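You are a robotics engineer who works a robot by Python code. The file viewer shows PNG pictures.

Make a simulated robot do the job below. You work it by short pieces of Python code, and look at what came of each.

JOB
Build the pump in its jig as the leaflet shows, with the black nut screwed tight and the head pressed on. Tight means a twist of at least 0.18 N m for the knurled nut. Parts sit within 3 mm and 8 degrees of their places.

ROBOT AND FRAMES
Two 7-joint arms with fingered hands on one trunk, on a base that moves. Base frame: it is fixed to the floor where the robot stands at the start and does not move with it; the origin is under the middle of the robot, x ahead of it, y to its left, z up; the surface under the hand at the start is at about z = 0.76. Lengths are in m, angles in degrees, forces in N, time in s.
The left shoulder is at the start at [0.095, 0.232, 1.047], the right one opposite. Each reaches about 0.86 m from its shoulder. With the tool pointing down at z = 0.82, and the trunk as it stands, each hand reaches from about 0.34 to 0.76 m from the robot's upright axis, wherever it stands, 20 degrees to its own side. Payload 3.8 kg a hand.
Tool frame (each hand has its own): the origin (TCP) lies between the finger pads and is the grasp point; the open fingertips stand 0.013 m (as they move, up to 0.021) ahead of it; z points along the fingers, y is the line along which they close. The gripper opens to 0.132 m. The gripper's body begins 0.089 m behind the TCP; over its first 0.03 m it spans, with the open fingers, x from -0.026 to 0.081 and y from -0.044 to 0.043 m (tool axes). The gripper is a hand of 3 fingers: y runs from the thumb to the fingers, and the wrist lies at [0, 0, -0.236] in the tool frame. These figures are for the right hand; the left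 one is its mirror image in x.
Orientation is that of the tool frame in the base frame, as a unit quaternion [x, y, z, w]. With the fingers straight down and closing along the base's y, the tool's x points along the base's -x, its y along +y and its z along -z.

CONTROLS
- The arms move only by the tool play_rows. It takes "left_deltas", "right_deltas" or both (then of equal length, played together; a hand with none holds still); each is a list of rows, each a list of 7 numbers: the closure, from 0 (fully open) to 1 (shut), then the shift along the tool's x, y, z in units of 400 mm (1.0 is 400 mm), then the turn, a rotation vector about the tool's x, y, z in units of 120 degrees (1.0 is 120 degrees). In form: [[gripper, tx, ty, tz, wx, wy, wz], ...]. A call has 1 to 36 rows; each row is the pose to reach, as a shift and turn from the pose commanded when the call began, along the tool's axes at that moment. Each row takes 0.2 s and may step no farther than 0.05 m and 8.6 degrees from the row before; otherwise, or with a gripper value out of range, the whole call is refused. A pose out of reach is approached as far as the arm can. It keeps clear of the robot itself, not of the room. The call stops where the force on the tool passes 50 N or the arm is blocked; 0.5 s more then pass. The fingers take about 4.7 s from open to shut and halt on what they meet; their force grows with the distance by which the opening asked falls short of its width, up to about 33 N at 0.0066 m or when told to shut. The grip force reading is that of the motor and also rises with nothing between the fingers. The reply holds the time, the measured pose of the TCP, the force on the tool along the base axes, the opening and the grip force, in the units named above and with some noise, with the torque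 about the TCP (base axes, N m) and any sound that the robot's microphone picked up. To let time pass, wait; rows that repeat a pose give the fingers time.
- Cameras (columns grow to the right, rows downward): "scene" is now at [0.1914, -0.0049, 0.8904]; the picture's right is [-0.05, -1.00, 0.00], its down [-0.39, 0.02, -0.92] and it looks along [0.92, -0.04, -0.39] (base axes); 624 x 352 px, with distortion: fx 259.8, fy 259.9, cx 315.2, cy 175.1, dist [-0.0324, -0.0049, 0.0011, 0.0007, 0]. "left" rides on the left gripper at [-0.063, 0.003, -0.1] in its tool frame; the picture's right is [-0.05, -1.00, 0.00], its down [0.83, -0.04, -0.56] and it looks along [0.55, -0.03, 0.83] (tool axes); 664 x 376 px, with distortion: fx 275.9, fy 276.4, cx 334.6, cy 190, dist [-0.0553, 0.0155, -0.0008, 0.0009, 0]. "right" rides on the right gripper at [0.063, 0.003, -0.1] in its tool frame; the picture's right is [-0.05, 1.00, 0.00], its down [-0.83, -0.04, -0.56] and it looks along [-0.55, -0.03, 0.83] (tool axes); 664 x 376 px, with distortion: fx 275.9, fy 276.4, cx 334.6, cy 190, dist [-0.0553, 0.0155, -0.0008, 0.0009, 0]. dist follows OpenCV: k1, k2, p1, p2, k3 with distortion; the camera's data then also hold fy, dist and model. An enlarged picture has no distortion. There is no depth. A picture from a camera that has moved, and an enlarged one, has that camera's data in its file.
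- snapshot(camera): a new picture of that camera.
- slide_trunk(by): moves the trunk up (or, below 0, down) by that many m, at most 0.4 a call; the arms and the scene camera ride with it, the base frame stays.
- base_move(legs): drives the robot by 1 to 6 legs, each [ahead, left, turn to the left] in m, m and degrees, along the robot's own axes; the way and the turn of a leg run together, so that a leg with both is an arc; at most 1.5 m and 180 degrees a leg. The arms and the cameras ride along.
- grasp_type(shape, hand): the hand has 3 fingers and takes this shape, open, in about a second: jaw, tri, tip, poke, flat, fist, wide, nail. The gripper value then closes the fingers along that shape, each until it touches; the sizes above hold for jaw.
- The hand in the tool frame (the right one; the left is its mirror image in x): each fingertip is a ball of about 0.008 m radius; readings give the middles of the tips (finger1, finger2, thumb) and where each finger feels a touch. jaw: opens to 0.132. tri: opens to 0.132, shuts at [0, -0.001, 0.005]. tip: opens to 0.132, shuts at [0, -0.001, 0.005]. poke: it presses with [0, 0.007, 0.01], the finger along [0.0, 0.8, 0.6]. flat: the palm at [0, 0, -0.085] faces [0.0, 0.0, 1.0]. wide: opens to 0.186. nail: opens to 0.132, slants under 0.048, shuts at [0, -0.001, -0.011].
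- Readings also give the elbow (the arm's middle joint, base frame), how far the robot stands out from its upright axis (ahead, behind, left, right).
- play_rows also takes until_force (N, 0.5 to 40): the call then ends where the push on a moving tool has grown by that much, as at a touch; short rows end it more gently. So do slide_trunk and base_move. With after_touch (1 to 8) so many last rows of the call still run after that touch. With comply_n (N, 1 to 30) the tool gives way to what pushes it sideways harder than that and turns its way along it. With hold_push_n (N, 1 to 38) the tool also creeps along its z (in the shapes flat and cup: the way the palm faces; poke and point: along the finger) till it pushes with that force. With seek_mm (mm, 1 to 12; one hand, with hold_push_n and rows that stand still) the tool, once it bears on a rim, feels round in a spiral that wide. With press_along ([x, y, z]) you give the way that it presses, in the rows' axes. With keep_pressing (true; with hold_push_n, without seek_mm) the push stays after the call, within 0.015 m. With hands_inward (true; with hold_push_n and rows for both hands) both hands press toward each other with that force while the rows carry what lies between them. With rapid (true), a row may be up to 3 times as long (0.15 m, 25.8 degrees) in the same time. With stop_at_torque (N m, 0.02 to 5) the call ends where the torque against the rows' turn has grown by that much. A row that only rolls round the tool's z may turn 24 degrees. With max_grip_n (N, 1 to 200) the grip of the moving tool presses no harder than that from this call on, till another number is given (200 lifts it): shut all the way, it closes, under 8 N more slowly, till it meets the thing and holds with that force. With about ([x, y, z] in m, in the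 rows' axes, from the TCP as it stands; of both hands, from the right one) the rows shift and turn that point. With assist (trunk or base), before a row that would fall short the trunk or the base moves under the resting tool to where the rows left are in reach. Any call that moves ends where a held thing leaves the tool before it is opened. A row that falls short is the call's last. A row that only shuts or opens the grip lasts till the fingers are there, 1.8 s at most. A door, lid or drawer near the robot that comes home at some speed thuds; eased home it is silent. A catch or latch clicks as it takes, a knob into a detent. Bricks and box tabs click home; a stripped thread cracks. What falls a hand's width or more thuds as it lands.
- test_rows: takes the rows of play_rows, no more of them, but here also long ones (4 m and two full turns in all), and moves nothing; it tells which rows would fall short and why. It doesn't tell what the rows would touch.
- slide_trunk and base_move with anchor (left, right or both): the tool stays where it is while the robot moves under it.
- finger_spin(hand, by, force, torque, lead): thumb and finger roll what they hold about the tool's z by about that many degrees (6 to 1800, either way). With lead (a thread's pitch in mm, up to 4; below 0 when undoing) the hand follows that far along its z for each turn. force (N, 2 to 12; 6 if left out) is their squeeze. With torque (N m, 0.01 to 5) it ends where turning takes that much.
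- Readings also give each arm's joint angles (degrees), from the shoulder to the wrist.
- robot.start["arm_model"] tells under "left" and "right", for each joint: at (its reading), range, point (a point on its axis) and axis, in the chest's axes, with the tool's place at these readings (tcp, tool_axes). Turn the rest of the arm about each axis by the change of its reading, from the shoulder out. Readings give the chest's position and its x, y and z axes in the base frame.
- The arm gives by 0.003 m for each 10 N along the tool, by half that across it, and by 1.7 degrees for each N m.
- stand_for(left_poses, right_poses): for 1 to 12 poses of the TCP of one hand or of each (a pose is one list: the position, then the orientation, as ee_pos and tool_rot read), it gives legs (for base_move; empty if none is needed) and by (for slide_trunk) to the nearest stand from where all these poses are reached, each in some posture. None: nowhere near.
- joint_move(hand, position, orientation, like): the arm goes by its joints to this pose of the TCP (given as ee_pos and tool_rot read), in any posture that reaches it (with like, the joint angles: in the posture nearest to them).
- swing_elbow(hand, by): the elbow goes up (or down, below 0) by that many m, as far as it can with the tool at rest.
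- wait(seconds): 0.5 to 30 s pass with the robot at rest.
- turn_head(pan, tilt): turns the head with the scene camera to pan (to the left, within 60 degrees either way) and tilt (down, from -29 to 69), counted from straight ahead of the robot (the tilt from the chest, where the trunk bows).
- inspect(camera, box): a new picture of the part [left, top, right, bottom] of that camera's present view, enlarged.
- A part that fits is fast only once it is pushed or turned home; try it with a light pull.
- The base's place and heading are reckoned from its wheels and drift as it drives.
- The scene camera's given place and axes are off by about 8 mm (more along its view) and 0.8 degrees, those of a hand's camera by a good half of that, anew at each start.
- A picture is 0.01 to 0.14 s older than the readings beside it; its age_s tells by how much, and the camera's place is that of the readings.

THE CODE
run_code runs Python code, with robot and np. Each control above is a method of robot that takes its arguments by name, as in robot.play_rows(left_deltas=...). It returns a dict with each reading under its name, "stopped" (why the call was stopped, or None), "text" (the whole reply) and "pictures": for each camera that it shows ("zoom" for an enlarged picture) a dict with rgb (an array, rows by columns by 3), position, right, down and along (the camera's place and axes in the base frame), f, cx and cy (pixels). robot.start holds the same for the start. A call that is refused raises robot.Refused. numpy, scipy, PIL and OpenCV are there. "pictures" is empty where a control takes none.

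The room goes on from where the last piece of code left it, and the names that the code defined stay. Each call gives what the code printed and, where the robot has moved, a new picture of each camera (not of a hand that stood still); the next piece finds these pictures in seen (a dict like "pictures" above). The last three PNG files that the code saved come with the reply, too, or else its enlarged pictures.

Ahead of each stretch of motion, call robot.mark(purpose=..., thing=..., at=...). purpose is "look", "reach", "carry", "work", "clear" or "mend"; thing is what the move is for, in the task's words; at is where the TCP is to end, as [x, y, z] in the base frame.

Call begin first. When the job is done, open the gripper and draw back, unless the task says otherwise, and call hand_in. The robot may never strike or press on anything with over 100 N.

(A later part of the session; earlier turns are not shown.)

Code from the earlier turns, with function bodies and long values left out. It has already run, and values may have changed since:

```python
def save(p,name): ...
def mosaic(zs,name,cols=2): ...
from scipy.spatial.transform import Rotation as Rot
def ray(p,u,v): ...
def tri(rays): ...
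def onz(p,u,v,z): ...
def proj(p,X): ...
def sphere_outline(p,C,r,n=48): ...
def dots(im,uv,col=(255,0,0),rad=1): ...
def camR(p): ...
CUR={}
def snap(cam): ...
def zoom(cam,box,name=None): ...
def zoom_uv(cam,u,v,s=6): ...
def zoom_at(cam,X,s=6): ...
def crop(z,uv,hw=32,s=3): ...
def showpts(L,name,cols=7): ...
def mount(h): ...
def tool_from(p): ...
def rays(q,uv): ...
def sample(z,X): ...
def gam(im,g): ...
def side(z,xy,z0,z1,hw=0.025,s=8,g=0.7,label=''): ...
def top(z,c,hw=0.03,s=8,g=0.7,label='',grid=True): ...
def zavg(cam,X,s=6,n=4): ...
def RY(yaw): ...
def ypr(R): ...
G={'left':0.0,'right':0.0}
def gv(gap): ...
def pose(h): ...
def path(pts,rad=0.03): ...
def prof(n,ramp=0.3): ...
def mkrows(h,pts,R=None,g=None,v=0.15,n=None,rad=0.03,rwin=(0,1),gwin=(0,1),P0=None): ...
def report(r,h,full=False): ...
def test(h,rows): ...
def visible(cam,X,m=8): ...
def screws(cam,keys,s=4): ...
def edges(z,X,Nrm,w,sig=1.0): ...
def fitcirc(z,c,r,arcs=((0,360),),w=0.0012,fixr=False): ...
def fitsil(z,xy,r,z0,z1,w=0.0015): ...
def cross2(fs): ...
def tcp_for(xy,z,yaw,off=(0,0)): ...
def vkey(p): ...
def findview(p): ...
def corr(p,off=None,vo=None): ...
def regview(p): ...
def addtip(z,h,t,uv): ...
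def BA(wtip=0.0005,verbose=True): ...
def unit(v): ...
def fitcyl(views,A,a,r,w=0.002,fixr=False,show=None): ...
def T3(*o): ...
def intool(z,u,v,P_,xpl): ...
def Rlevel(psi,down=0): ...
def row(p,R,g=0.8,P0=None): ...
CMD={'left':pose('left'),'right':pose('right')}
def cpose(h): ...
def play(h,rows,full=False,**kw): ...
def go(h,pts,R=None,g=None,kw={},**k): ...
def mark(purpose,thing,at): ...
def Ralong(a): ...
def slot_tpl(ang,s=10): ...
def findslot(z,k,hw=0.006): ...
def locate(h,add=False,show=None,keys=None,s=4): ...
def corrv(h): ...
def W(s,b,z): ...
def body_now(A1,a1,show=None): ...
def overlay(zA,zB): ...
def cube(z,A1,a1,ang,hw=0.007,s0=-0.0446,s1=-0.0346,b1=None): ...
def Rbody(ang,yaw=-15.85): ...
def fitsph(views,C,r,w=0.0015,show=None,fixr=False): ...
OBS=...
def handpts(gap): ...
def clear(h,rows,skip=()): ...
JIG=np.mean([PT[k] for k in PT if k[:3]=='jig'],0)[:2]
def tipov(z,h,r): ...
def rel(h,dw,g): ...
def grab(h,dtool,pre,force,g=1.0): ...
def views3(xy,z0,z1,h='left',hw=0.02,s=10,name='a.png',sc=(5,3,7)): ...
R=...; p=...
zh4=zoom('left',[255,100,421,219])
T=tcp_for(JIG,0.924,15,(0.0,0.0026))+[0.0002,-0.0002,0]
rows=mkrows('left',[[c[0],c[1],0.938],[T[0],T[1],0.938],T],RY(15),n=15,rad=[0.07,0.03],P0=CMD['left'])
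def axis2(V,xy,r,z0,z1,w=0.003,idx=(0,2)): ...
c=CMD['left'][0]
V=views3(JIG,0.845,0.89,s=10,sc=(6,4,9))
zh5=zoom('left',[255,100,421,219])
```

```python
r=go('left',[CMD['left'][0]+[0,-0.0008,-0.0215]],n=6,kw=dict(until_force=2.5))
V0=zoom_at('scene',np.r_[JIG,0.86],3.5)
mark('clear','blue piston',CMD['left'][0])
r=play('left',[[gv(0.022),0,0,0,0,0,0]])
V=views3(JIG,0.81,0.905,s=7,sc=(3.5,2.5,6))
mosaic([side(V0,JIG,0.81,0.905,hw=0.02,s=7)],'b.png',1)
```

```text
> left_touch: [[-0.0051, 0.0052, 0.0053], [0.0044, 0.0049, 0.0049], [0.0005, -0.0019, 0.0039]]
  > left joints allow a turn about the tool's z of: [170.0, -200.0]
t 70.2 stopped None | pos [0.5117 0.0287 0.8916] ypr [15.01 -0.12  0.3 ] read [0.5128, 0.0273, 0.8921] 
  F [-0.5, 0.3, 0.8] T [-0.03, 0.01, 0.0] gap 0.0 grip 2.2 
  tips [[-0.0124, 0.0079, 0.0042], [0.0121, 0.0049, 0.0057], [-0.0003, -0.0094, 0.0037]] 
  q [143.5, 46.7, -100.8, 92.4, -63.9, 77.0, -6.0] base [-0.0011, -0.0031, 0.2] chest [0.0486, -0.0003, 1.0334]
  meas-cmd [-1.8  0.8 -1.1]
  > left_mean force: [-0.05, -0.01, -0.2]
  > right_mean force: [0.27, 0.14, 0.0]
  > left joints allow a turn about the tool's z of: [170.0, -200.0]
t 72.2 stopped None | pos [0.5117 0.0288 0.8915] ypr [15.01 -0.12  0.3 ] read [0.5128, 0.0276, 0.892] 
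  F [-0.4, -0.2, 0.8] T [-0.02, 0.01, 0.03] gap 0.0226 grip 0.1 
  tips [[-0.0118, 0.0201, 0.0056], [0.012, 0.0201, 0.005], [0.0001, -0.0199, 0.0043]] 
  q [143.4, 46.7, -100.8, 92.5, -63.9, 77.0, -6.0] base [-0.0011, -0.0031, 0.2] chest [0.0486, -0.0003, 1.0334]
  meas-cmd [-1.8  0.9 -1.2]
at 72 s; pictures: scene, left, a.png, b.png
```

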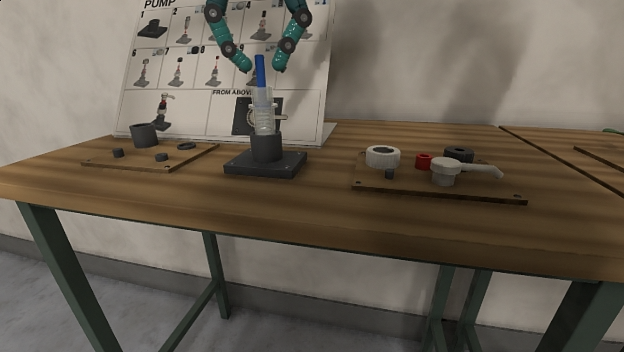

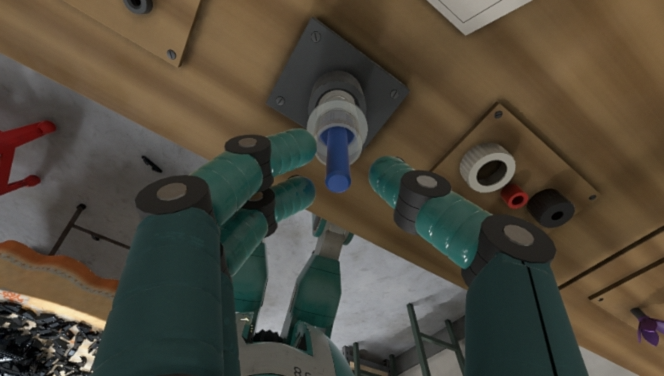

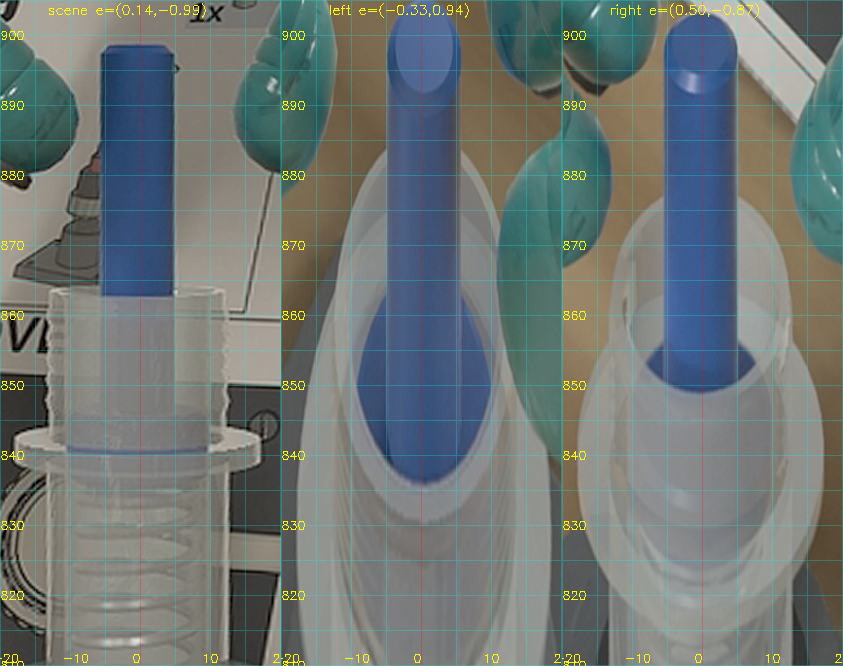

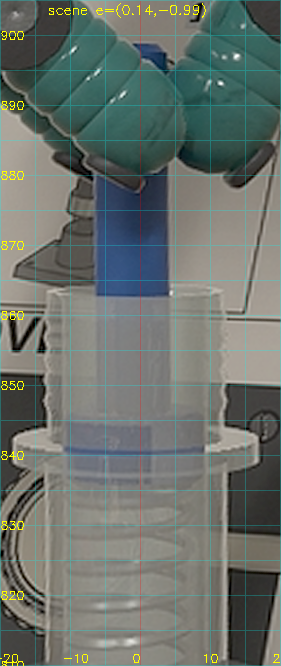

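```python
locate('right',keys=['jig_nl','jig_nr','jig_fr','R_fl','R_nl','R_fr','R_nr'],s=6)
PR={}
for k,xy,zt,rr,arcs in (('collar',(0.4963,-0.119),0.7853,0.0135,((0,360),)),('red',(0.4773,-0.1646),0.7825,0.0095,((-110,70),)),('nut',(0.4767,-0.2085),0.7895,0.0057,((0,360),)),('head',(0.434,-0.168),0.7895,0.015,((-70,60),))):
    zz=zoom_at('right',np.r_[xy,zt],8); c,r_,e=fitcirc(zz,np.r_[xy,zt],rr,arcs); PR[k]=c[:2]; print(k,c,r_,e)
    OBS[k]=(c[:2],)+OBS[k][1:]
print(fitsil(zoom_at('scene',np.r_[PR['collar'],0.777],6),PR['collar'],0.0215,0.770,0.781),fitsil(zoom_at('scene',np.r_[PR['head'],0.777],6),PR['head'],0.011,0.769,0.775))
OBS.pop('piston'); OBS['rod']=(JIG,0.0055,0.899); OBS['peg']=(np.array([0.453,-0.1135]),0.005,0.777)
def both(rl,rr,**kw):
    r=robot.play_rows(left_deltas=rl,right_deltas=rr,**kw)
    for h,rows in (('left',rl),('right',rr)):
        G[h]=rows[-1][0]; report(r,h); p,R=CMD[h]; l=np.array(rows[-1])
        CMD[h]=tool_from(CUR[h]) if r['stopped'] else (p+R@l[1:4]*0.4,R@Rot.from_rotvec(l[4:]*120,degrees=True).as_matrix())
    snap('scene'); return r
c=CMD['left'][0]; PL=np.array([0.53,0.215,0.935])
rl=mkrows('left',[c+[0,0,0.048],PL],RY(80),gv(0.06),n=17,rad=0.025,rwin=(0.2,1),P0=CMD['left'])
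T=tcp_for(PR['collar'],0.7835,12,(0,0.0008))
rr=mkrows('right',[T+[0,0,0.07],T],RY(12),gv(0.058),n=17,rad=0.045,rwin=(0,0.7),gwin=(0,0.3),P0=CMD['right'])
clear('left',rl); clear('right',rr); print(robot.test_rows(left_deltas=rl,right_deltas=rr)['text'])
zt=zavg('scene',np.r_[JIG,0.853],10); mosaic([side(zt,JIG,0.835,0.868,hw=0.02,s=22,g=1)],'a.png',1)
```

```text
locate right ['jig_nl', 'jig_nr', 'jig_fr', 'R_fl', 'R_nl', 'R_fr', 'R_nr'] d [ 0.04  0.43 -0.03] [0.06 0.07 0.02] max res 1.2
collar [ 0.4958 -0.119   0.7853] 0.01348 0.01
red [ 0.4768 -0.1648  0.7825] 0.00946 0.02
nut [ 0.4765 -0.2084  0.7895] 0.00573 0.02
head [ 0.4338 -0.1682  0.7895] 0.01514 0.01
(array([ 0.4958, -0.119 ]), 0.02143, 0.1, array([-0.3172, -0.9484])) (array([ 0.4338, -0.1682]), 0.01109, 0.03, array([-0.5238, -0.8518]))
clearance {'pump': (16, 0), 'rod': (7, 0)}
clearance {'collar': (8, 16), 'red': (10, 16), 'nut': (28, 16), 'peg': (23, 16)}
every row is in reach
left fingertips at the last pose, as now bent (base frame): [[0.512, 0.231, 0.93], [0.508, 0.207, 0.929], [0.55, 0.212, 0.93]]
right fingertips at the last pose, as now bent (base frame): [[0.469, -0.049, 0.779], [0.492, -0.044, 0.779], [0.512, -0.192, 0.78]]
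at 72 s; pictures: scene, a.png
```

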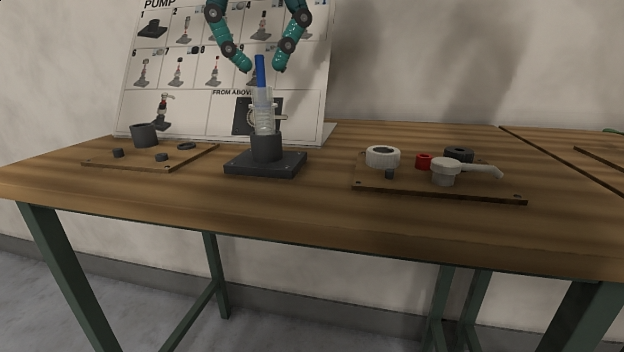

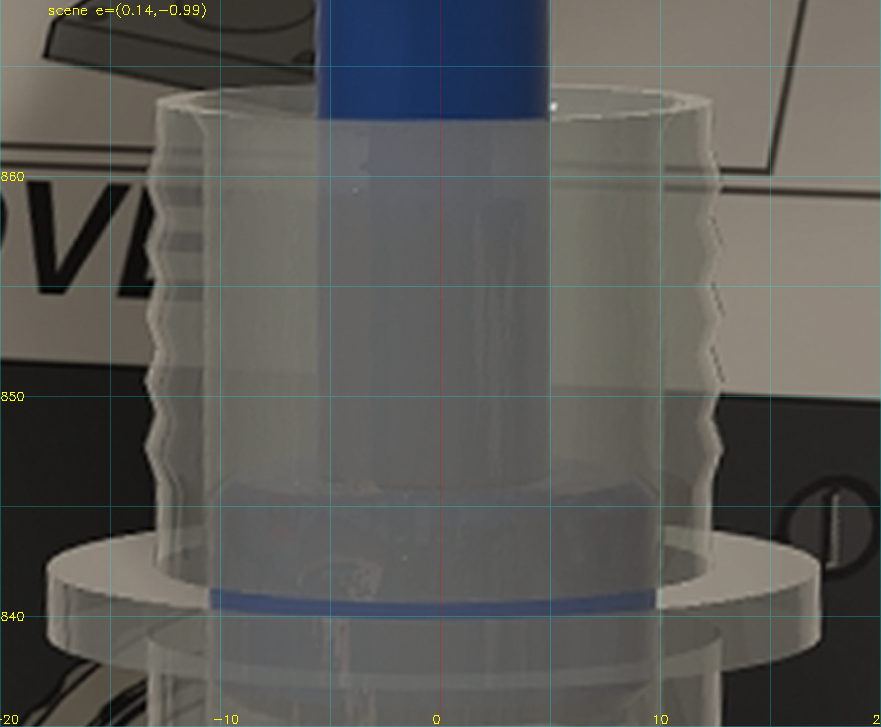

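```python
mark('reach','white collar',T)
r=robot.grasp_type(shape='tip',hand='right')
r=both(rl,rr)
locate('left'); locate('right'); p,R=cpose('right')
zh=zoom('right',[215,95,455,231]); zs=zoom_at('scene',np.r_[PR['collar'],0.785],4)
cc=fitcirc(zh,np.r_[PR['collar'],0.7853],0.0135); print(cc,'in tool',R.T@(cc[0]-p)*1000)
mosaic([tipov(zs,'right',r),tipov(zh,'right',r)],'a.png')
```

```text
> left joints allow a turn about the tool's z of: [210.0, -140.0]
  > right joints allow a turn about the tool's z of: [200.0, -140.0]
t 76.9 stopped None | pos [0.5287 0.2156 0.9359] ypr [79.97 -0.19 -0.07] read [0.5301, 0.2147, 0.9349] 
  F [0.6, 0.7, -0.2] T [-0.05, 0.03, 0.0] gap 0.0595 grip 0.1 
  tips [[-0.012, 0.0376, 0.0049], [0.0121, 0.0388, 0.005], [-0.0003, -0.0395, 0.0036]] 
  q [150.6, 72.3, -111.4, 97.9, -62.2, 81.3, 37.8] base [-0.0011, -0.0031, 0.2] chest [0.0501, -0.0005, 1.034]
  > left joints allow a turn about the tool's z of: [210.0, -140.0]
  > right joints allow a turn about the tool's z of: [200.0, -140.0]
t 76.9 stopped None | pos [ 0.4969 -0.1184  0.7838] ypr [12.06 -0.13 -0.02] read [0.4975, -0.1199, 0.7824] 
  F [0.3, -0.2, 0.1] T [0.02, 0.01, 0.01] gap 0.0575 grip 0.1 
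  tips [[0.0126, 0.0366, 0.0051], [-0.0119, 0.0355, 0.0052], [-0.0001, -0.038, 0.004]] 
  q [111.3, 59.6, -77.6, 107.1, 90.8, -84.1, -29.6] base [-0.0011, -0.0031, 0.2] chest [0.0501, -0.0005, 1.034]
locate left ['L_fl', 'L_fr', 'L_nr', 'R_fl', 'R_nl', 'R_nr', 'jig_fl', 'jig_nl', 'jig_nr'] d [ 0.25 -0.3   0.16] [-0.1  -0.01 -0.03] max res 0.9
locate right ['R_fl', 'R_fr', 'R_nl', 'jig_nr'] d [-0.63 -1.37 -1.75] [0.1  0.06 0.1 ] max res 3.1
(array([ 0.4959, -0.1192,  0.7853]), 0.01358, 0.01) in tool [ 0.1818  0.6894 -3.2148]
at 77 s; pictures: scene, right, left, a.png
```

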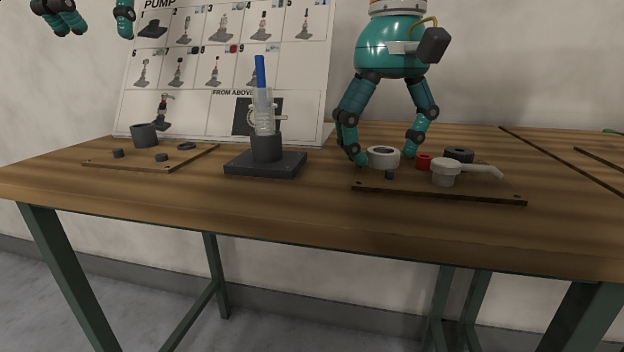

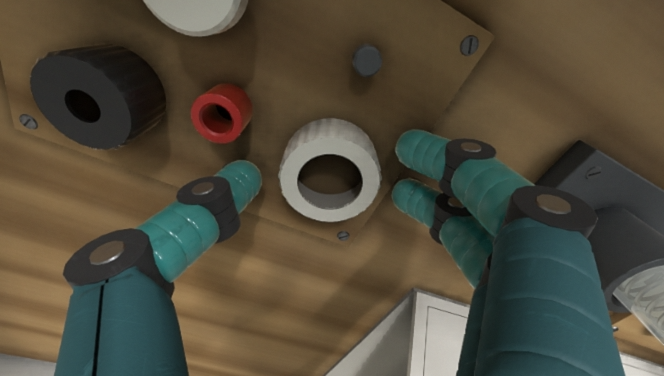

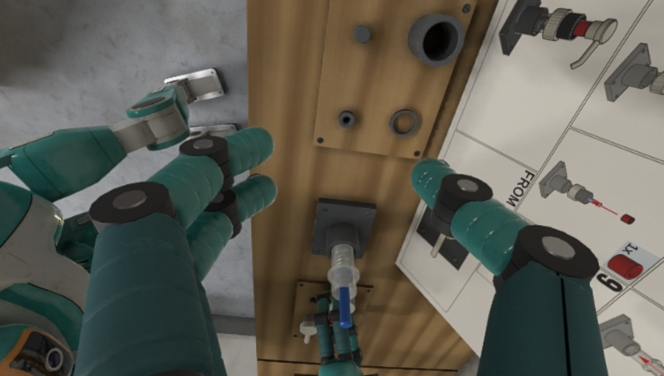

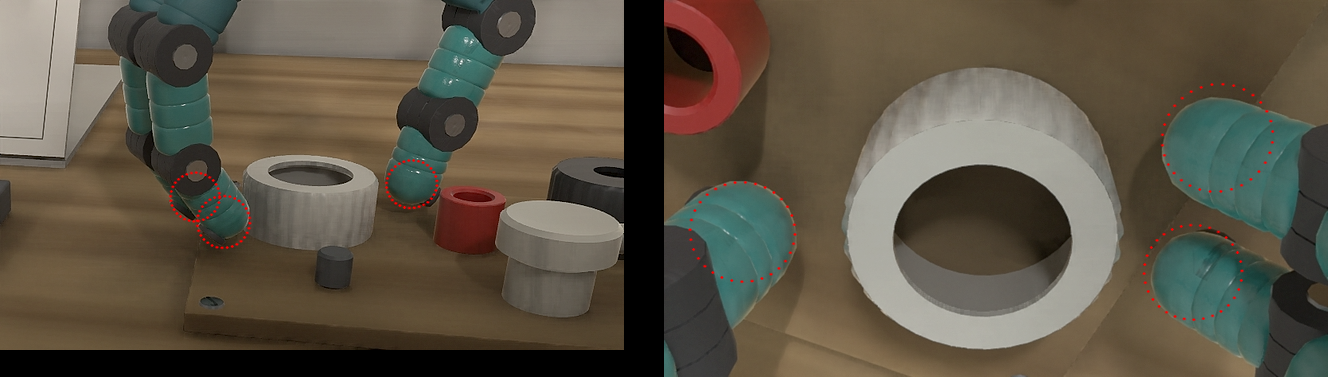

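```python
r=grab('right',(0.1,0,-0.7),0.053,3.5)
RB=[215,95,455,231]; zh=zoom('right',RB)
mark('carry','white collar',np.r_[JIG,0.842])
r=go('right',[CMD['right'][0]+[0,0,0.008]],n=4)
zh2=zoom('right',RB); zs=zoom_at('scene',np.r_[PR['collar'],0.785],5)
locate('right'); p,R=cpose('right'); print(p)
mosaic([side(zs,PR['collar'],0.76,0.81,hw=0.04,s=7),overlay(zh,zh2)],'a.png')
```

```text
> left_mean force: [0.01, 0.07, 0.13]
  > right_mean force: [0.23, 0.41, 0.18]
  > right_touch: [[0.0088, 0.0212, 0.0043], [-0.0089, 0.0201, 0.005], [0.0004, -0.0195, 0.0043]]
  > right joints allow a turn about the tool's z of: [200.0, -140.0]
t 78.8 stopped None | pos [ 0.4964 -0.1178  0.785 ] ypr [12.14 -0.19 -0.04] read [0.497, -0.1176, 0.7854] 
  F [0.3, 0.2, -0.3] T [0.03, -0.03, 0.0] gap 0.0364 grip 3.4 
  tips [[0.0122, 0.0273, 0.0049], [-0.0112, 0.0261, 0.0051], [-0.0002, -0.0258, 0.0034]] 
  q [111.4, 59.5, -77.6, 107.0, 90.9, -84.2, -29.5] base [-0.0011, -0.0031, 0.2] chest [0.0502, -0.0005, 1.034]
  meas-cmd [0.6 2.  0.8]
  > right_touch: [[0.0095, 0.0219, 0.0055], [-0.01, 0.0195, 0.0054], [0.0, -0.0185, 0.0044]]
  > right joints allow a turn about the tool's z of: [200.0, -140.0]
t 79.9 stopped None | pos [ 0.4976 -0.1174  0.7927] ypr [12.   -0.18  0.1 ] read [0.4977, -0.1188, 0.7925] 
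  F [0.1, -0.1, -1.4] T [-0.01, 0.0, 0.02] gap 0.0364 grip 4.0 
  tips [[0.0122, 0.0273, 0.0049], [-0.0112, 0.0261, 0.0051], [-0.0002, -0.0258, 0.0034]] 
  q [112.1, 59.8, -77.0, 107.1, 91.7, -85.0, -29.6] base [-0.0011, -0.0031, 0.2] chest [0.0502, -0.0005, 1.034]
  meas-cmd [1.8 2.4 0.5]
locate right ['L_fr', 'R_fl', 'R_fr', 'R_nl', 'jig_nr'] d [-1.17 -1.39 -1.68] [-0.17 -0.13  0.04] max res 2.2
[ 0.4964 -0.1188  0.791 ]
at 80 s; pictures: scene, right, a.png
```

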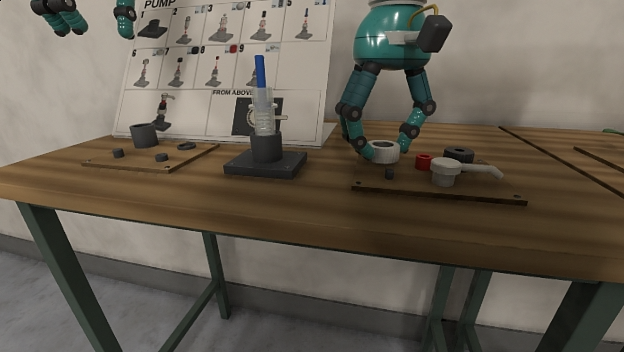

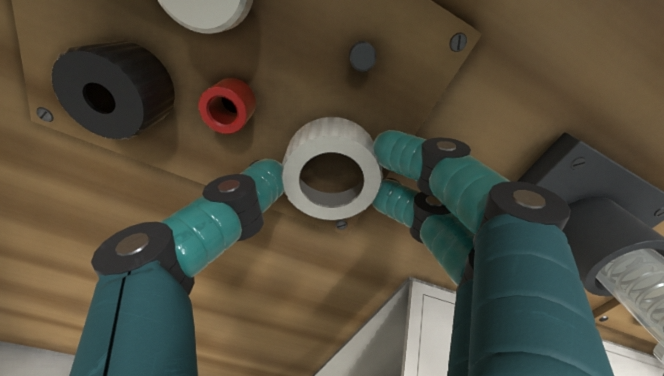

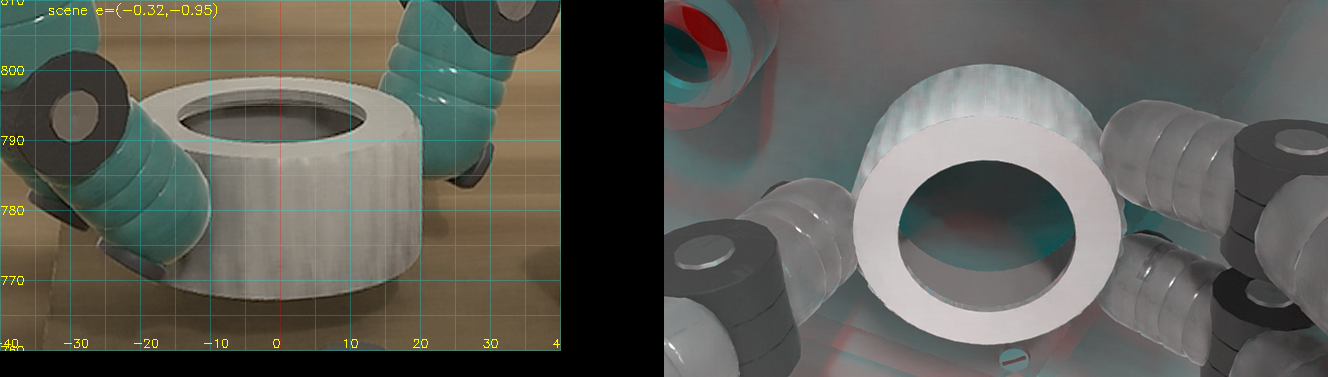

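```python
OBS.pop('collar')
T=tcp_for(JIG,0.8675,12,(0.0003,0.0014))+[-0.0003,-0.0005,0.0005]; c=CMD['right'][0]
rows=mkrows('right',[[c[0],c[1],0.938],[T[0],T[1],0.938],T],RY(12),n=19,rad=[0.07,0.022],P0=CMD['right'])
clear('right',rows)
r=play('right',rows); locate('right'); locate('left',keys=['L_fr','L_nr','jig_fl','jig_nl','jig_nr','jig_fr','R_nl','R_fl'],s=6)
V=views3(JIG,0.815,0.885,h='right',hw=0.028,s=8,sc=(4,2.5,5))
```

```text
clearance {'red': (23, 0), 'peg': (19, 0), 'rod': (-3, 16), 'pump': (-8, 18)}
  > right_touch: [[0.0095, 0.0214, 0.0049], [-0.0093, 0.0206, 0.0045], [0.0003, -0.0186, 0.0036]]
  > right joints allow a turn about the tool's z of: [200.0, -140.0]
t 84.0 stopped None | pos [0.5125 0.0298 0.8676] ypr [12.04  0.25  0.06] read [0.5127, 0.0289, 0.8673] 
  F [0.2, -0.8, 0.2] T [0.02, 0.0, -0.02] gap 0.0364 grip 3.5 
  tips [[0.0122, 0.0273, 0.0049], [-0.0112, 0.0261, 0.0051], [-0.0002, -0.0258, 0.0034]] 
  q [125.4, 36.3, -76.0, 85.2, 98.5, -91.9, -25.4] base [-0.0011, -0.0031, 0.2] chest [0.0501, -0.0005, 1.0343]
  meas-cmd [-0.4  1.2 -0.4]
locate right ['L_nl', 'L_nr', 'R_fl', 'jig_fr', 'jig_nl', 'jig_nr'] d [-0.5   0.3  -0.97] [-0.05 -0.04 -0.03] max res 1.2
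locate left ['L_fr', 'L_nr', 'jig_fl', 'jig_nl', 'jig_nr', 'R_nl', 'R_fl'] d [-0.96  1.63 -0.12] [-0.1  -0.05 -0.06] max res 1.4
at 84 s; pictures: scene, right, a.png
```

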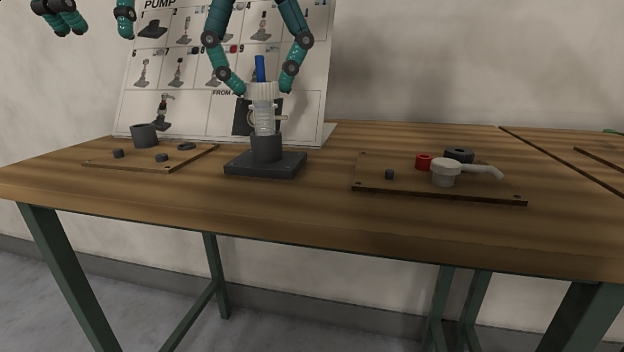

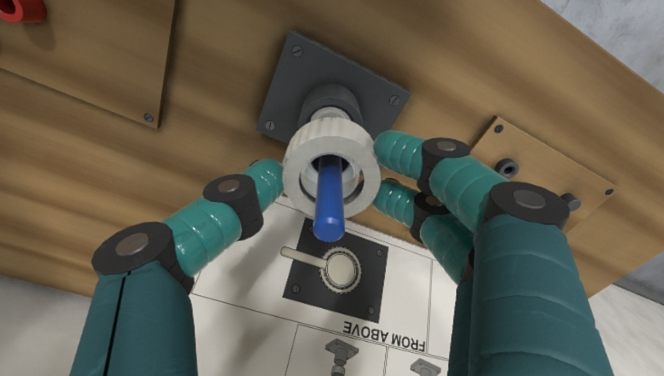

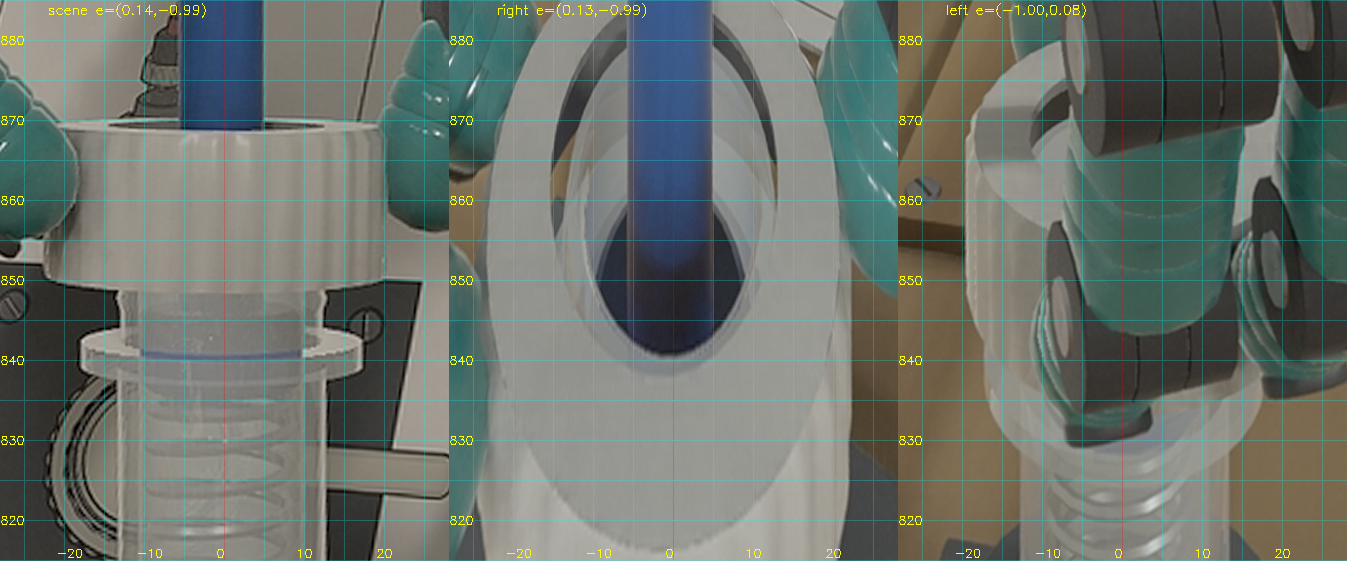

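```python
def edge1(z,xy,r,z0,z1,sg,w=0.002):
    q=corr(z); d=unit(np.array(xy[:2])-q['position'][:2]); e=np.array([d[1],-d[0],0]); n=np.r_[d,0]; c=np.r_[xy[:2],0]
    px=edges(z,c+sg*r*e+np.outer(np.linspace(z0,z1,25),[0,0,1]),np.tile(e,(25,1)),w); o,dd=rays(q,px); Y=o+dd*(((c-o)@n)/(dd@n))[:,None]
    return round(float(np.median((Y-np.r_[JIG,0])@e))*1000,2)
def collar_off(zt,guess):
    zh=zoom('right',RB); c,r_,e=fitcirc(zh,np.r_[guess,zt],0.0135,arcs=((45,325),),w=0.001); print('hole',(c[:2]-JIG)*1000,r_,e)
    zl=zoom_at('left',np.r_[JIG,0.845],6); zs=zoom_at('scene',np.r_[JIG,0.845],6)
    print('left: collar edge',edge1(zl,guess,0.0215,zt-0.015,zt-0.004,-1),'body',edge1(zl,JIG,0.013,0.812,0.822,-1,0.001),edge1(zl,JIG,0.013,0.812,0.822,1,0.001))
    print('scene: collar',edge1(zs,guess,0.0215,zt-0.017,zt-0.015,-1),edge1(zs,guess,0.0215,zt-0.017,zt-0.014,1),'flange',edge1(zs,JIG,0.0176,0.839,0.8415,-1,0.001),edge1(zs,JIG,0.0176,0.839,0.8415,1,0.001))
    mosaic([top(zh,np.r_[JIG,zt],hw=0.025,s=10),top(zh,np.r_[JIG,0.8632],hw=0.025,s=10),side(zs,JIG,0.825,0.875,hw=0.025,s=10),side(zl,JIG,0.825,0.875,hw=0.025,s=10)],'a.png')
    return zh
zh=collar_off(0.869,JIG+[-0.0012,0.001])
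```

```text
hole [-1.2861  0.9544] 0.01358 0.02
left: collar edge -19.62 body -12.87 13.33
scene: collar -21.86 20.28 flange -17.93 17.23
at 84 s; pictures: a.png
```

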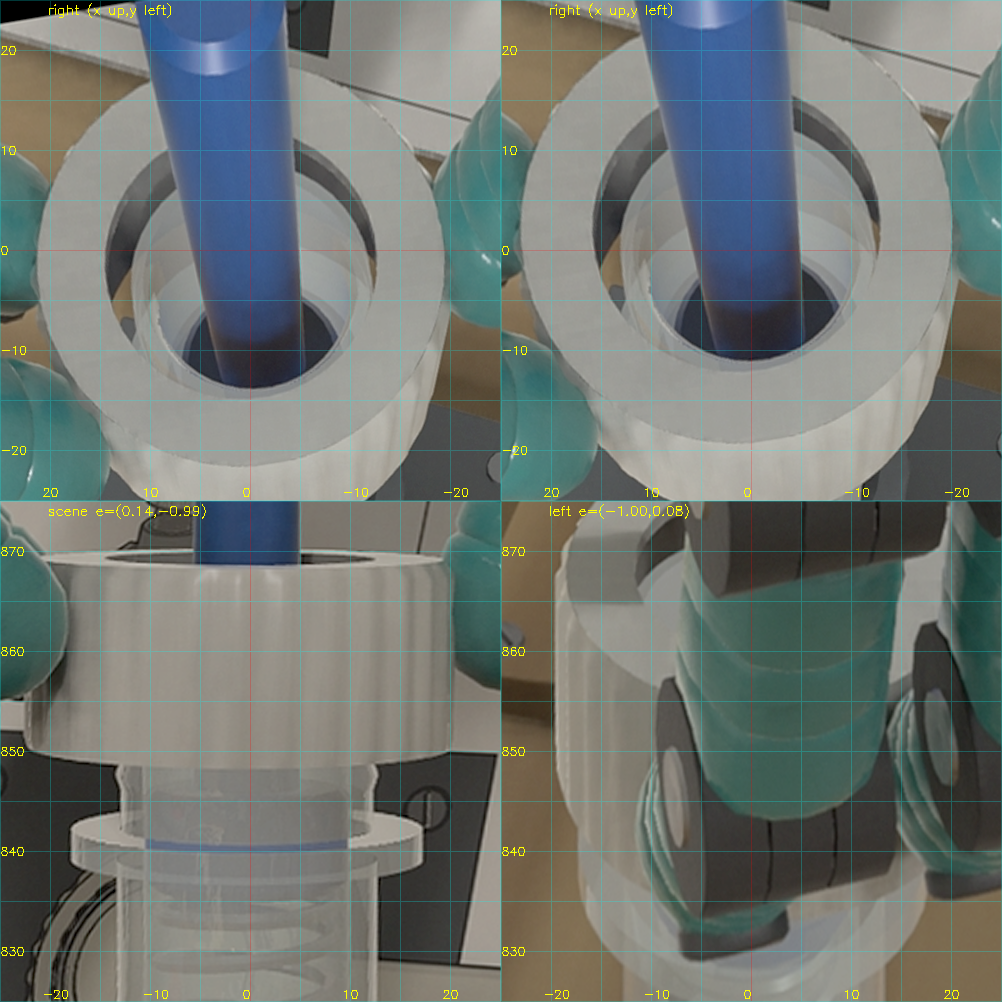

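```python
r=go('right',[CMD['right'][0]+[0.001,-0.0005,-0.001]],n=2)
locate('right'); p,R=cpose('right'); print(p)
zh=collar_off(p[2]+0.0023,JIG)
```

```text
> right_touch: [[0.0088, 0.0211, 0.0049], [-0.0097, 0.0196, 0.0047], [0.0006, -0.0192, 0.0041]]
  > right joints allow a turn about the tool's z of: [200.0, -140.0]
t 84.7 stopped None | pos [0.5138 0.0291 0.8681] ypr [12.09  0.16  0.09] read [0.5135, 0.0289, 0.8671] 
  F [-0.4, 0.2, -0.1] T [0.01, -0.03, -0.01] gap 0.0364 grip 3.6 
  tips [[0.0122, 0.0273, 0.0049], [-0.0112, 0.0261, 0.0051], [-0.0002, -0.0258, 0.0034]] 
  q [125.3, 36.4, -76.0, 85.0, 98.5, -91.9, -25.8] base [-0.0011, -0.0031, 0.2] chest [0.0501, -0.0005, 1.0343]
  meas-cmd [-0.1  1.   1.1]
locate right ['L_nl', 'L_nr', 'R_fl', 'jig_fr', 'jig_nl', 'jig_nr'] d [-0.46  0.07 -1.45] [-0.08 -0.07 -0.07] max res 1.0
[0.5133 0.0292 0.8667]
hole [0.058  0.0377] 0.01358 0.03
left: collar edge -21.17 body -12.8 13.4
scene: collar -20.63 21.43 flange -17.97 17.2
at 85 s; pictures: scene, a.png
```

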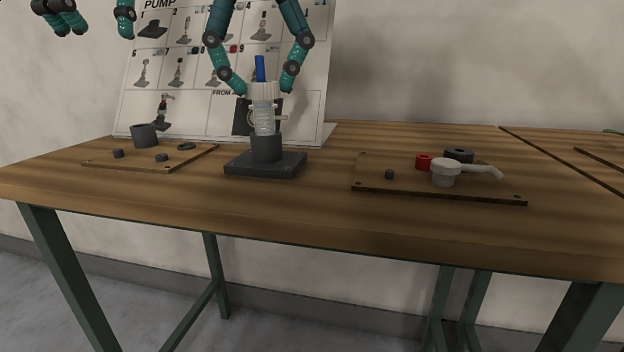

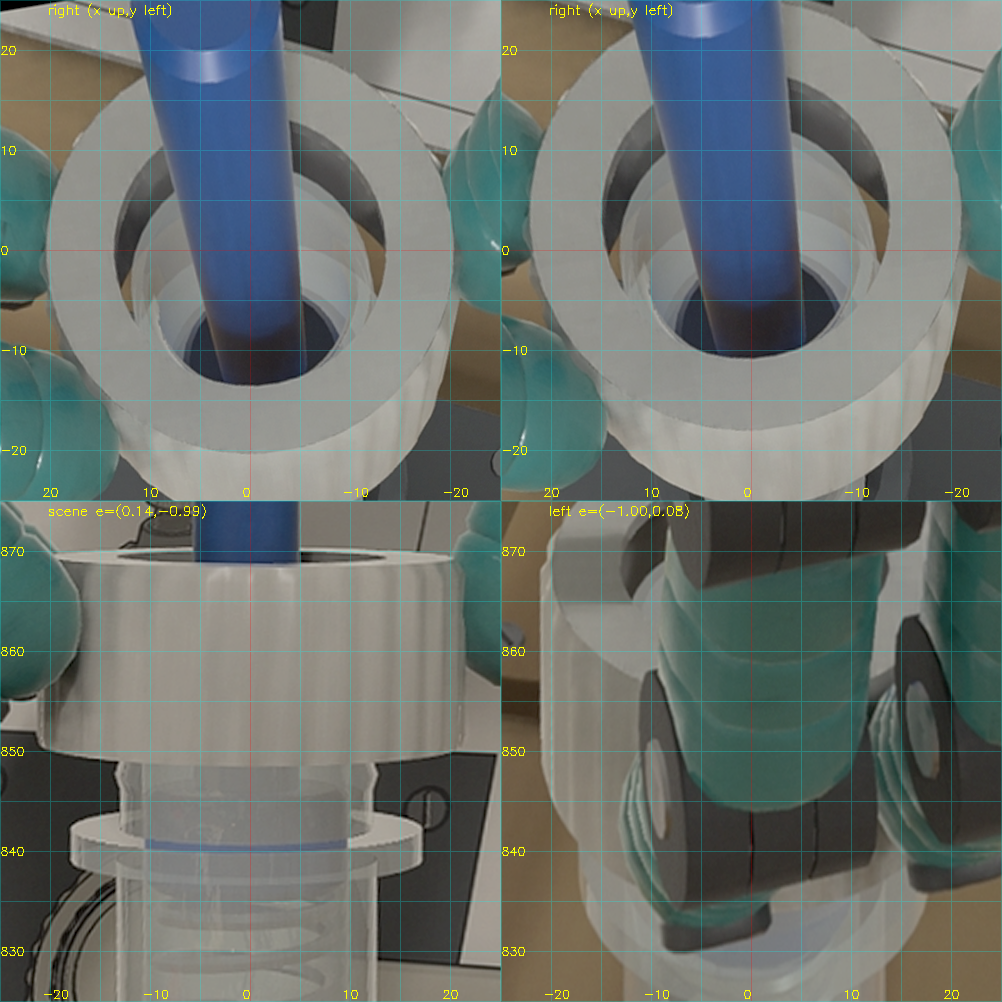

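```python
r=go('right',[CMD['right'][0]+[0,0.0003,-0.008]],n=5,kw=dict(until_force=2.2))
zh2=zoom('right',RB); zs=zoom_at('scene',np.r_[JIG,0.85],5)
mosaic([side(zs,JIG,0.825,0.875,hw=0.03,s=7),overlay(zh,zh2)],'a.png')
```

```text
> right_touch: [[0.0096, 0.0205, 0.0052], [-0.0094, 0.0201, 0.0052], [0.0004, -0.019, 0.0045]]
  > right joints allow a turn about the tool's z of: [200.0, -140.0]
t 86.0 stopped None | pos [0.5125 0.0294 0.8602] ypr [11.98  0.16  0.  ] read [0.5136, 0.0291, 0.8607] 
  F [-1.0, 0.2, 0.3] T [0.0, -0.02, 0.02] gap 0.0364 grip 3.6 
  tips [[0.0122, 0.0273, 0.0049], [-0.0112, 0.0261, 0.0051], [-0.0002, -0.0258, 0.0034]] 
  q [124.6, 36.2, -76.3, 85.3, 97.9, -91.3, -25.5] base [-0.0011, -0.0031, 0.2] chest [0.0501, -0.0005, 1.0343]
  meas-cmd [-1.4  1.1  1.2]
at 86 s; pictures: scene, right, a.png
```

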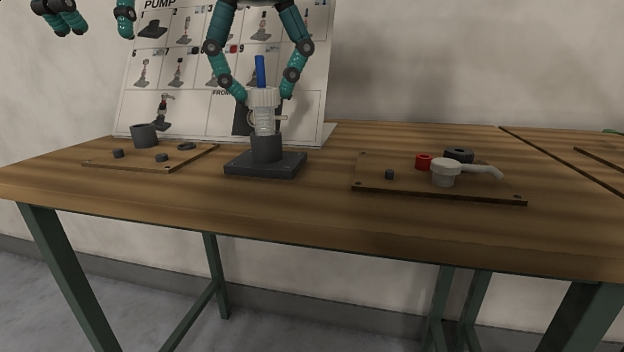

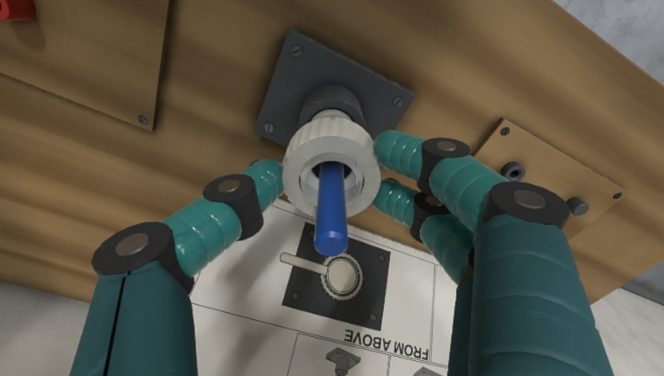

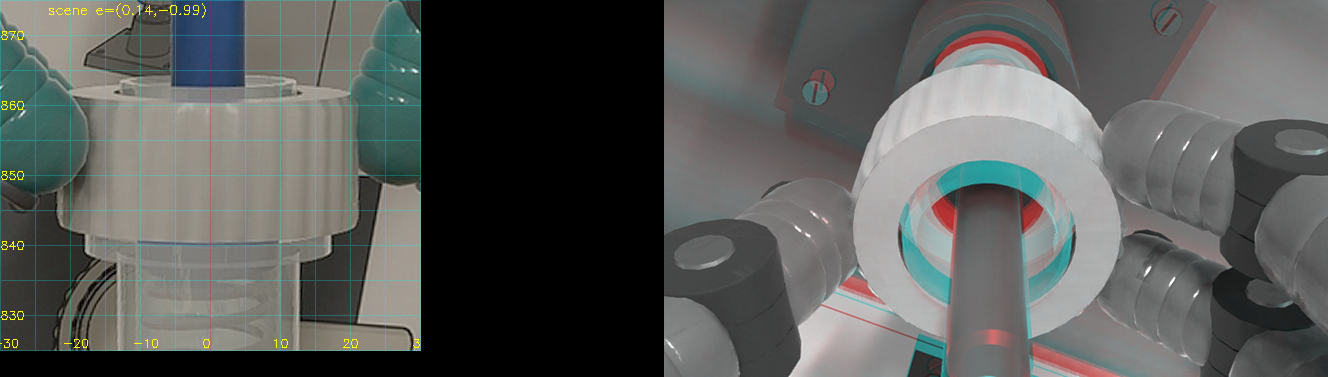

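```python
r=go('right',[CMD['right'][0]+[0,0,-0.0175]],n=6,kw=dict(until_force=2.5))
z0=zoom_at('scene',np.r_[JIG,0.845],5)
mark('clear','white collar',CMD['right'][0])
r=play('right',[[gv(0.054),0,0,0,0,0,0]])
zs=zoom_at('scene',np.r_[JIG,0.845],5); zl=zoom_at('left',np.r_[JIG,0.845],5)
mosaic([side(z,JIG,0.815,0.875,hw=0.028,s=8) for z in (z0,zs,zl)],'a.png',3)
```

```text
> right_touch: [[0.009, 0.0211, 0.0053], [-0.009, 0.0199, 0.0046], [-0.0002, -0.019, 0.0043]]
  > right joints allow a turn about the tool's z of: [200.0, -140.0]
t 87.4 stopped None | pos [0.5129 0.0284 0.8426] ypr [12.12  0.25  0.03] read [0.5129, 0.0298, 0.8436] 
  F [0.0, -1.2, 2.1] T [0.02, 0.0, -0.01] gap 0.0364 grip 3.3 
  tips [[0.0122, 0.0273, 0.0049], [-0.0112, 0.0261, 0.0051], [-0.0002, -0.0258, 0.0034]] 
  q [123.0, 35.9, -76.9, 85.8, 96.4, -90.0, -25.3] base [-0.0011, -0.0031, 0.2] chest [0.05, -0.0005, 1.0343]
  meas-cmd [-1.   0.1  1.1]
  > left_mean force: [-0.24, -0.01, 0.34]
  > right_mean force: [-0.05, -0.02, 0.65]
  > right joints allow a turn about the tool's z of: [200.0, -140.0]
t 89.5 stopped None | pos [0.5128 0.028  0.8419] ypr [12.01  0.28 -0.  ] read [0.5139, 0.0282, 0.8413] 
  F [0.6, -0.1, 0.0] T [-0.03, 0.0, 0.01] gap 0.0531 grip 0.0 
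  tips [[0.0118, 0.0355, 0.0054], [-0.0121, 0.0343, 0.0052], [-0.0006, -0.0361, 0.0044]] 
  q [122.9, 35.9, -76.9, 85.9, 96.3, -89.9, -25.3] base [-0.0011, -0.0031, 0.2] chest [0.0501, -0.0005, 1.0343]
  meas-cmd [-1.1 -0.4  0.4]
at 90 s; pictures: scene, right, a.png
```

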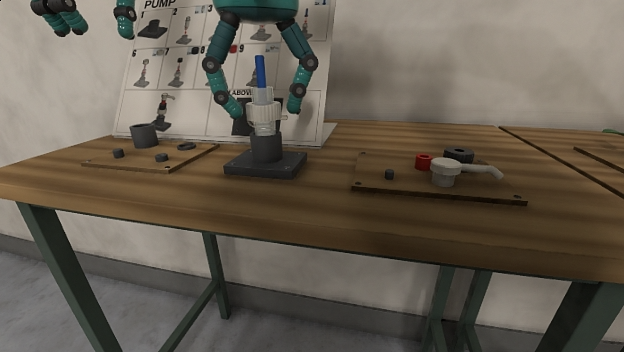

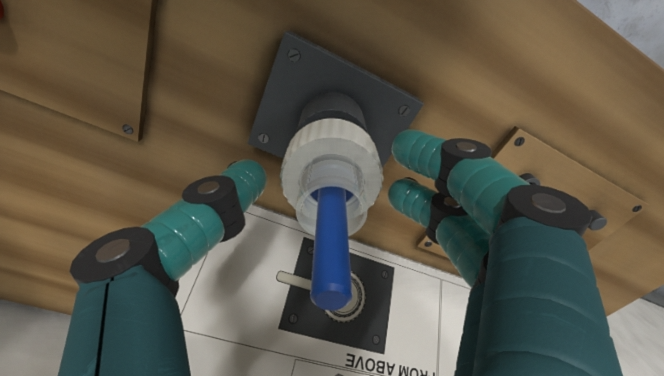

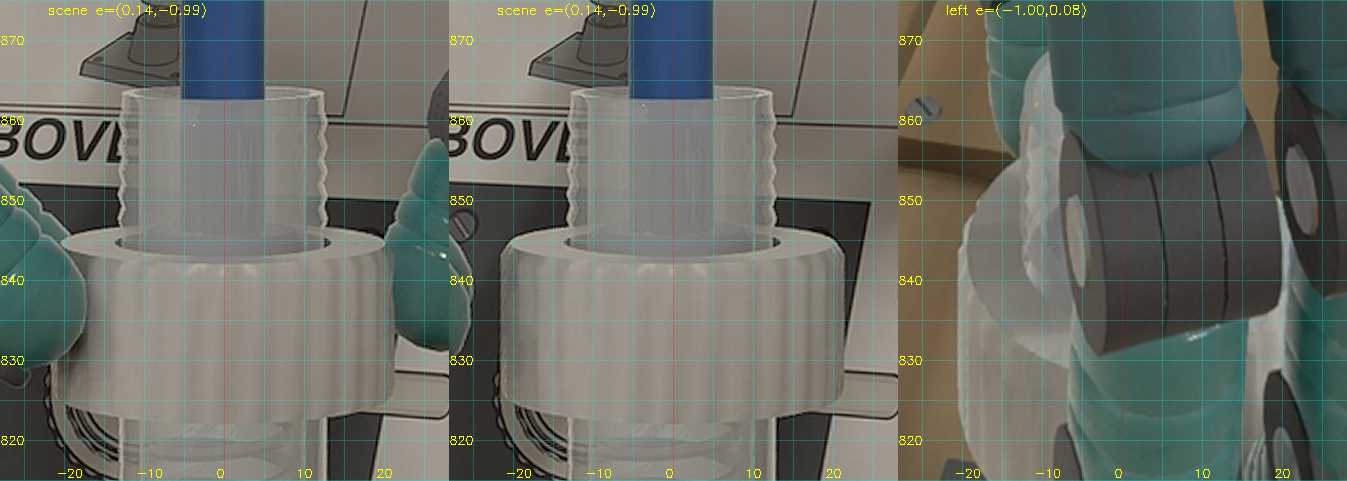

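```python
OBS['collar']=(JIG,0.0215,0.845)
for i,s_ in enumerate((0.02,0.03,0.04,0.05,0.056)): OBS['spout%d'%i]=(PR['head']+s_*np.array([-0.273,-0.962]),0.005,0.79 if s_<0.052 else 0.785)
T=tcp_for(PR['nut'],0.7865,138,(0,0.0010)); c=CMD['right'][0]
rows=mkrows('right',[[c[0],c[1],0.94],[T[0],T[1],0.91],T],RY(138),gv(0.046),n=25,rad=[0.025,0.06],rwin=(0.12,0.88),gwin=(0.5,0.8),P0=CMD['right'])
t=robot.test_rows(right_deltas=rows)['text']; print(len(rows),t)
if clear('right',rows)>0.002 and t.startswith('every'):
    mark('reach','black nut',T)
    r=play('right',rows); locate('right'); p,R=cpose('right')
    zh=zoom('right',RB); zs=zoom_at('scene',np.r_[PR['nut'],0.785],4)
    cc=fitcirc(zh,np.r_[PR['nut'],0.7895],0.00573); print(cc,'in tool',R.T@(cc[0]-p)*1000)
    mosaic([tipov(zs,'right',r),tipov(zh,'right',r)],'a.png')
```

```text
28 every row is in reach
right fingertips at the last pose, as now bent (base frame): [[0.463, -0.241, 0.782], [0.446, -0.224, 0.782], [0.502, -0.18, 0.783]]
clearance {'jig': (25, 0), 'pump': (8, 0), 'rod': (21, 6), 'collar': (5, 0), 'nut': (7, 26), 'spout3': (10, 27), 'red': (11, 27), 'spout1': (20, 25), 'spout2': (15, 27), 'spout0': (27, 25), 'spout4': (11, 27), 'head': (33, 25)}
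  > right joints allow a turn about the tool's z of: [330.0, -10.0]
t 95.4 stopped None | pos [ 0.4775 -0.2059  0.7863] ypr [137.93   0.07   0.17] read [0.478, -0.207, 0.7848] 
  F [0.1, 0.0, -0.5] T [-0.02, 0.01, -0.02] gap 0.0465 grip 0.1 
  tips [[0.0116, 0.032, 0.0053], [-0.0124, 0.0321, 0.0048], [-0.0006, -0.0324, 0.0038]] 
  q [99.8, 73.6, -66.4, 115.1, 89.8, -87.3, -163.1] base [-0.0011, -0.0031, 0.2] chest [0.0488, 0.0001, 1.034]
  meas-cmd [ 0.3  1.8 -0.2]
locate right ['R_fl', 'R_fr', 'R_nl'] d [-1.76 -1.37 -1.45] [-0.05 -0.03  0.08] max res 9.4
(array([ 0.4762, -0.2081,  0.7895]), 0.00578, 0.01) in tool [ 0.8841  0.342  -4.6688]
at 95 s; pictures: scene, right, a.png
```

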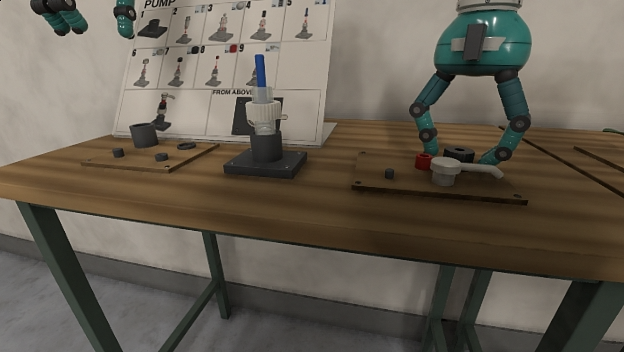

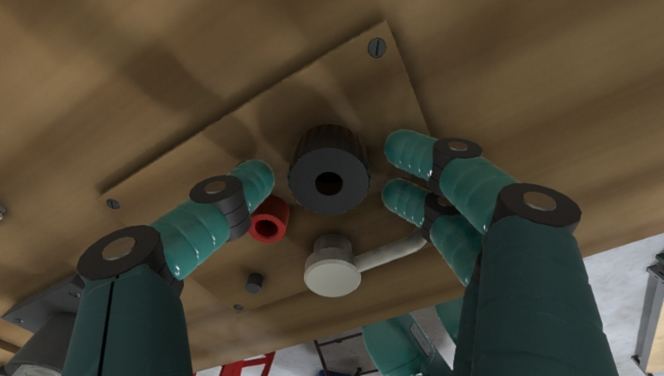

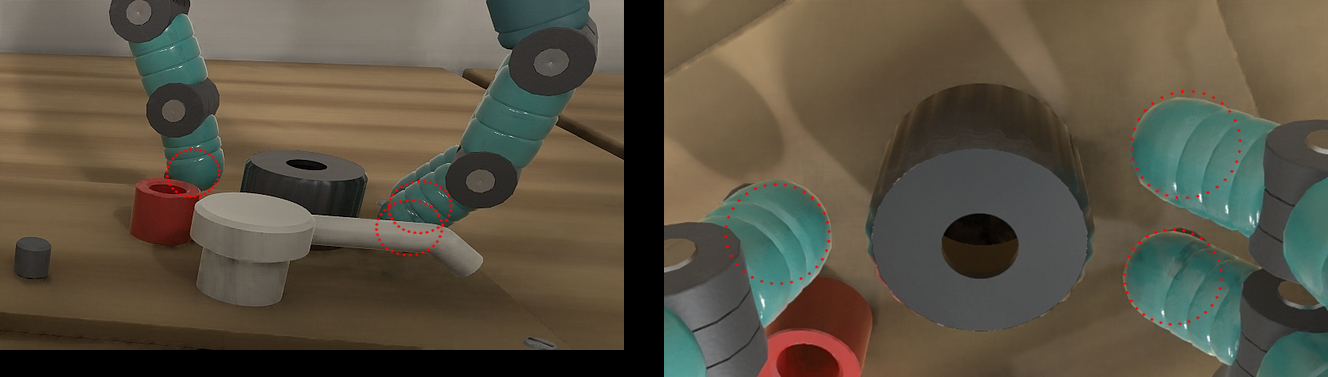

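```python
r=grab('right',(0.4,-0.5,-0.3),0.043,3.5)
zh=zoom('right',RB)
mark('carry','black nut',np.r_[JIG,0.87])
r=go('right',[CMD['right'][0]+[0,0,0.012]],n=4)
zh2=zoom('right',RB); zs=zoom_at('scene',np.r_[PR['nut'],0.79],5)
mosaic([side(zs,PR['nut'],0.765,0.815,hw=0.04,s=7),overlay(zh,zh2)],'a.png')
```

```text
> left_mean force: [0.19, -0.19, -0.14]
  > right_mean force: [-0.38, 0.15, -0.57]
  > right_touch: [[0.0081, 0.0159, 0.0047], [-0.0082, 0.0169, 0.0053], [0.0007, -0.0163, 0.004]]
  > right joints allow a turn about the tool's z of: [330.0, 0.0]
t 97.0 stopped None | pos [ 0.4788 -0.2073  0.7862] ypr [138.01   0.04   0.22] read [0.4794, -0.2069, 0.7875] 
  F [-0.6, 0.0, 1.2] T [0.01, 0.0, 0.01] gap 0.0288 grip 3.2 
  tips [[0.0117, 0.0222, 0.005], [-0.0117, 0.0226, 0.0051], [0.0003, -0.0232, 0.0027]] 
  q [99.9, 73.5, -66.3, 114.9, 89.9, -87.4, -163.2] base [-0.0011, -0.0031, 0.2] chest [0.0487, 0.0001, 1.034]
  meas-cmd [ 1.   0.3 -0.6]
  > right_touch: [[0.0078, 0.0161, 0.0049], [-0.0074, 0.0174, 0.0052], [0.001, -0.0156, 0.0042]]
  > right joints allow a turn about the tool's z of: [330.0, 0.0]
t 98.1 stopped None | pos [ 0.4784 -0.2065  0.7992] ypr [138.07   0.03   0.33] read [0.4786, -0.2069, 0.7976] 
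  F [-0.1, 0.0, 0.1] T [0.0, 0.02, 0.03] gap 0.0288 grip 3.0 
  tips [[0.0117, 0.0222, 0.005], [-0.0117, 0.0226, 0.0051], [0.0003, -0.0232, 0.0027]] 
  q [100.8, 73.9, -65.6, 115.0, 91.1, -88.5, -163.2] base [-0.0011, -0.0031, 0.2] chest [0.0487, 0.0001, 1.0341]
  meas-cmd [0.6 1.  0.4]
at 98 s; pictures: scene, right, a.png
```

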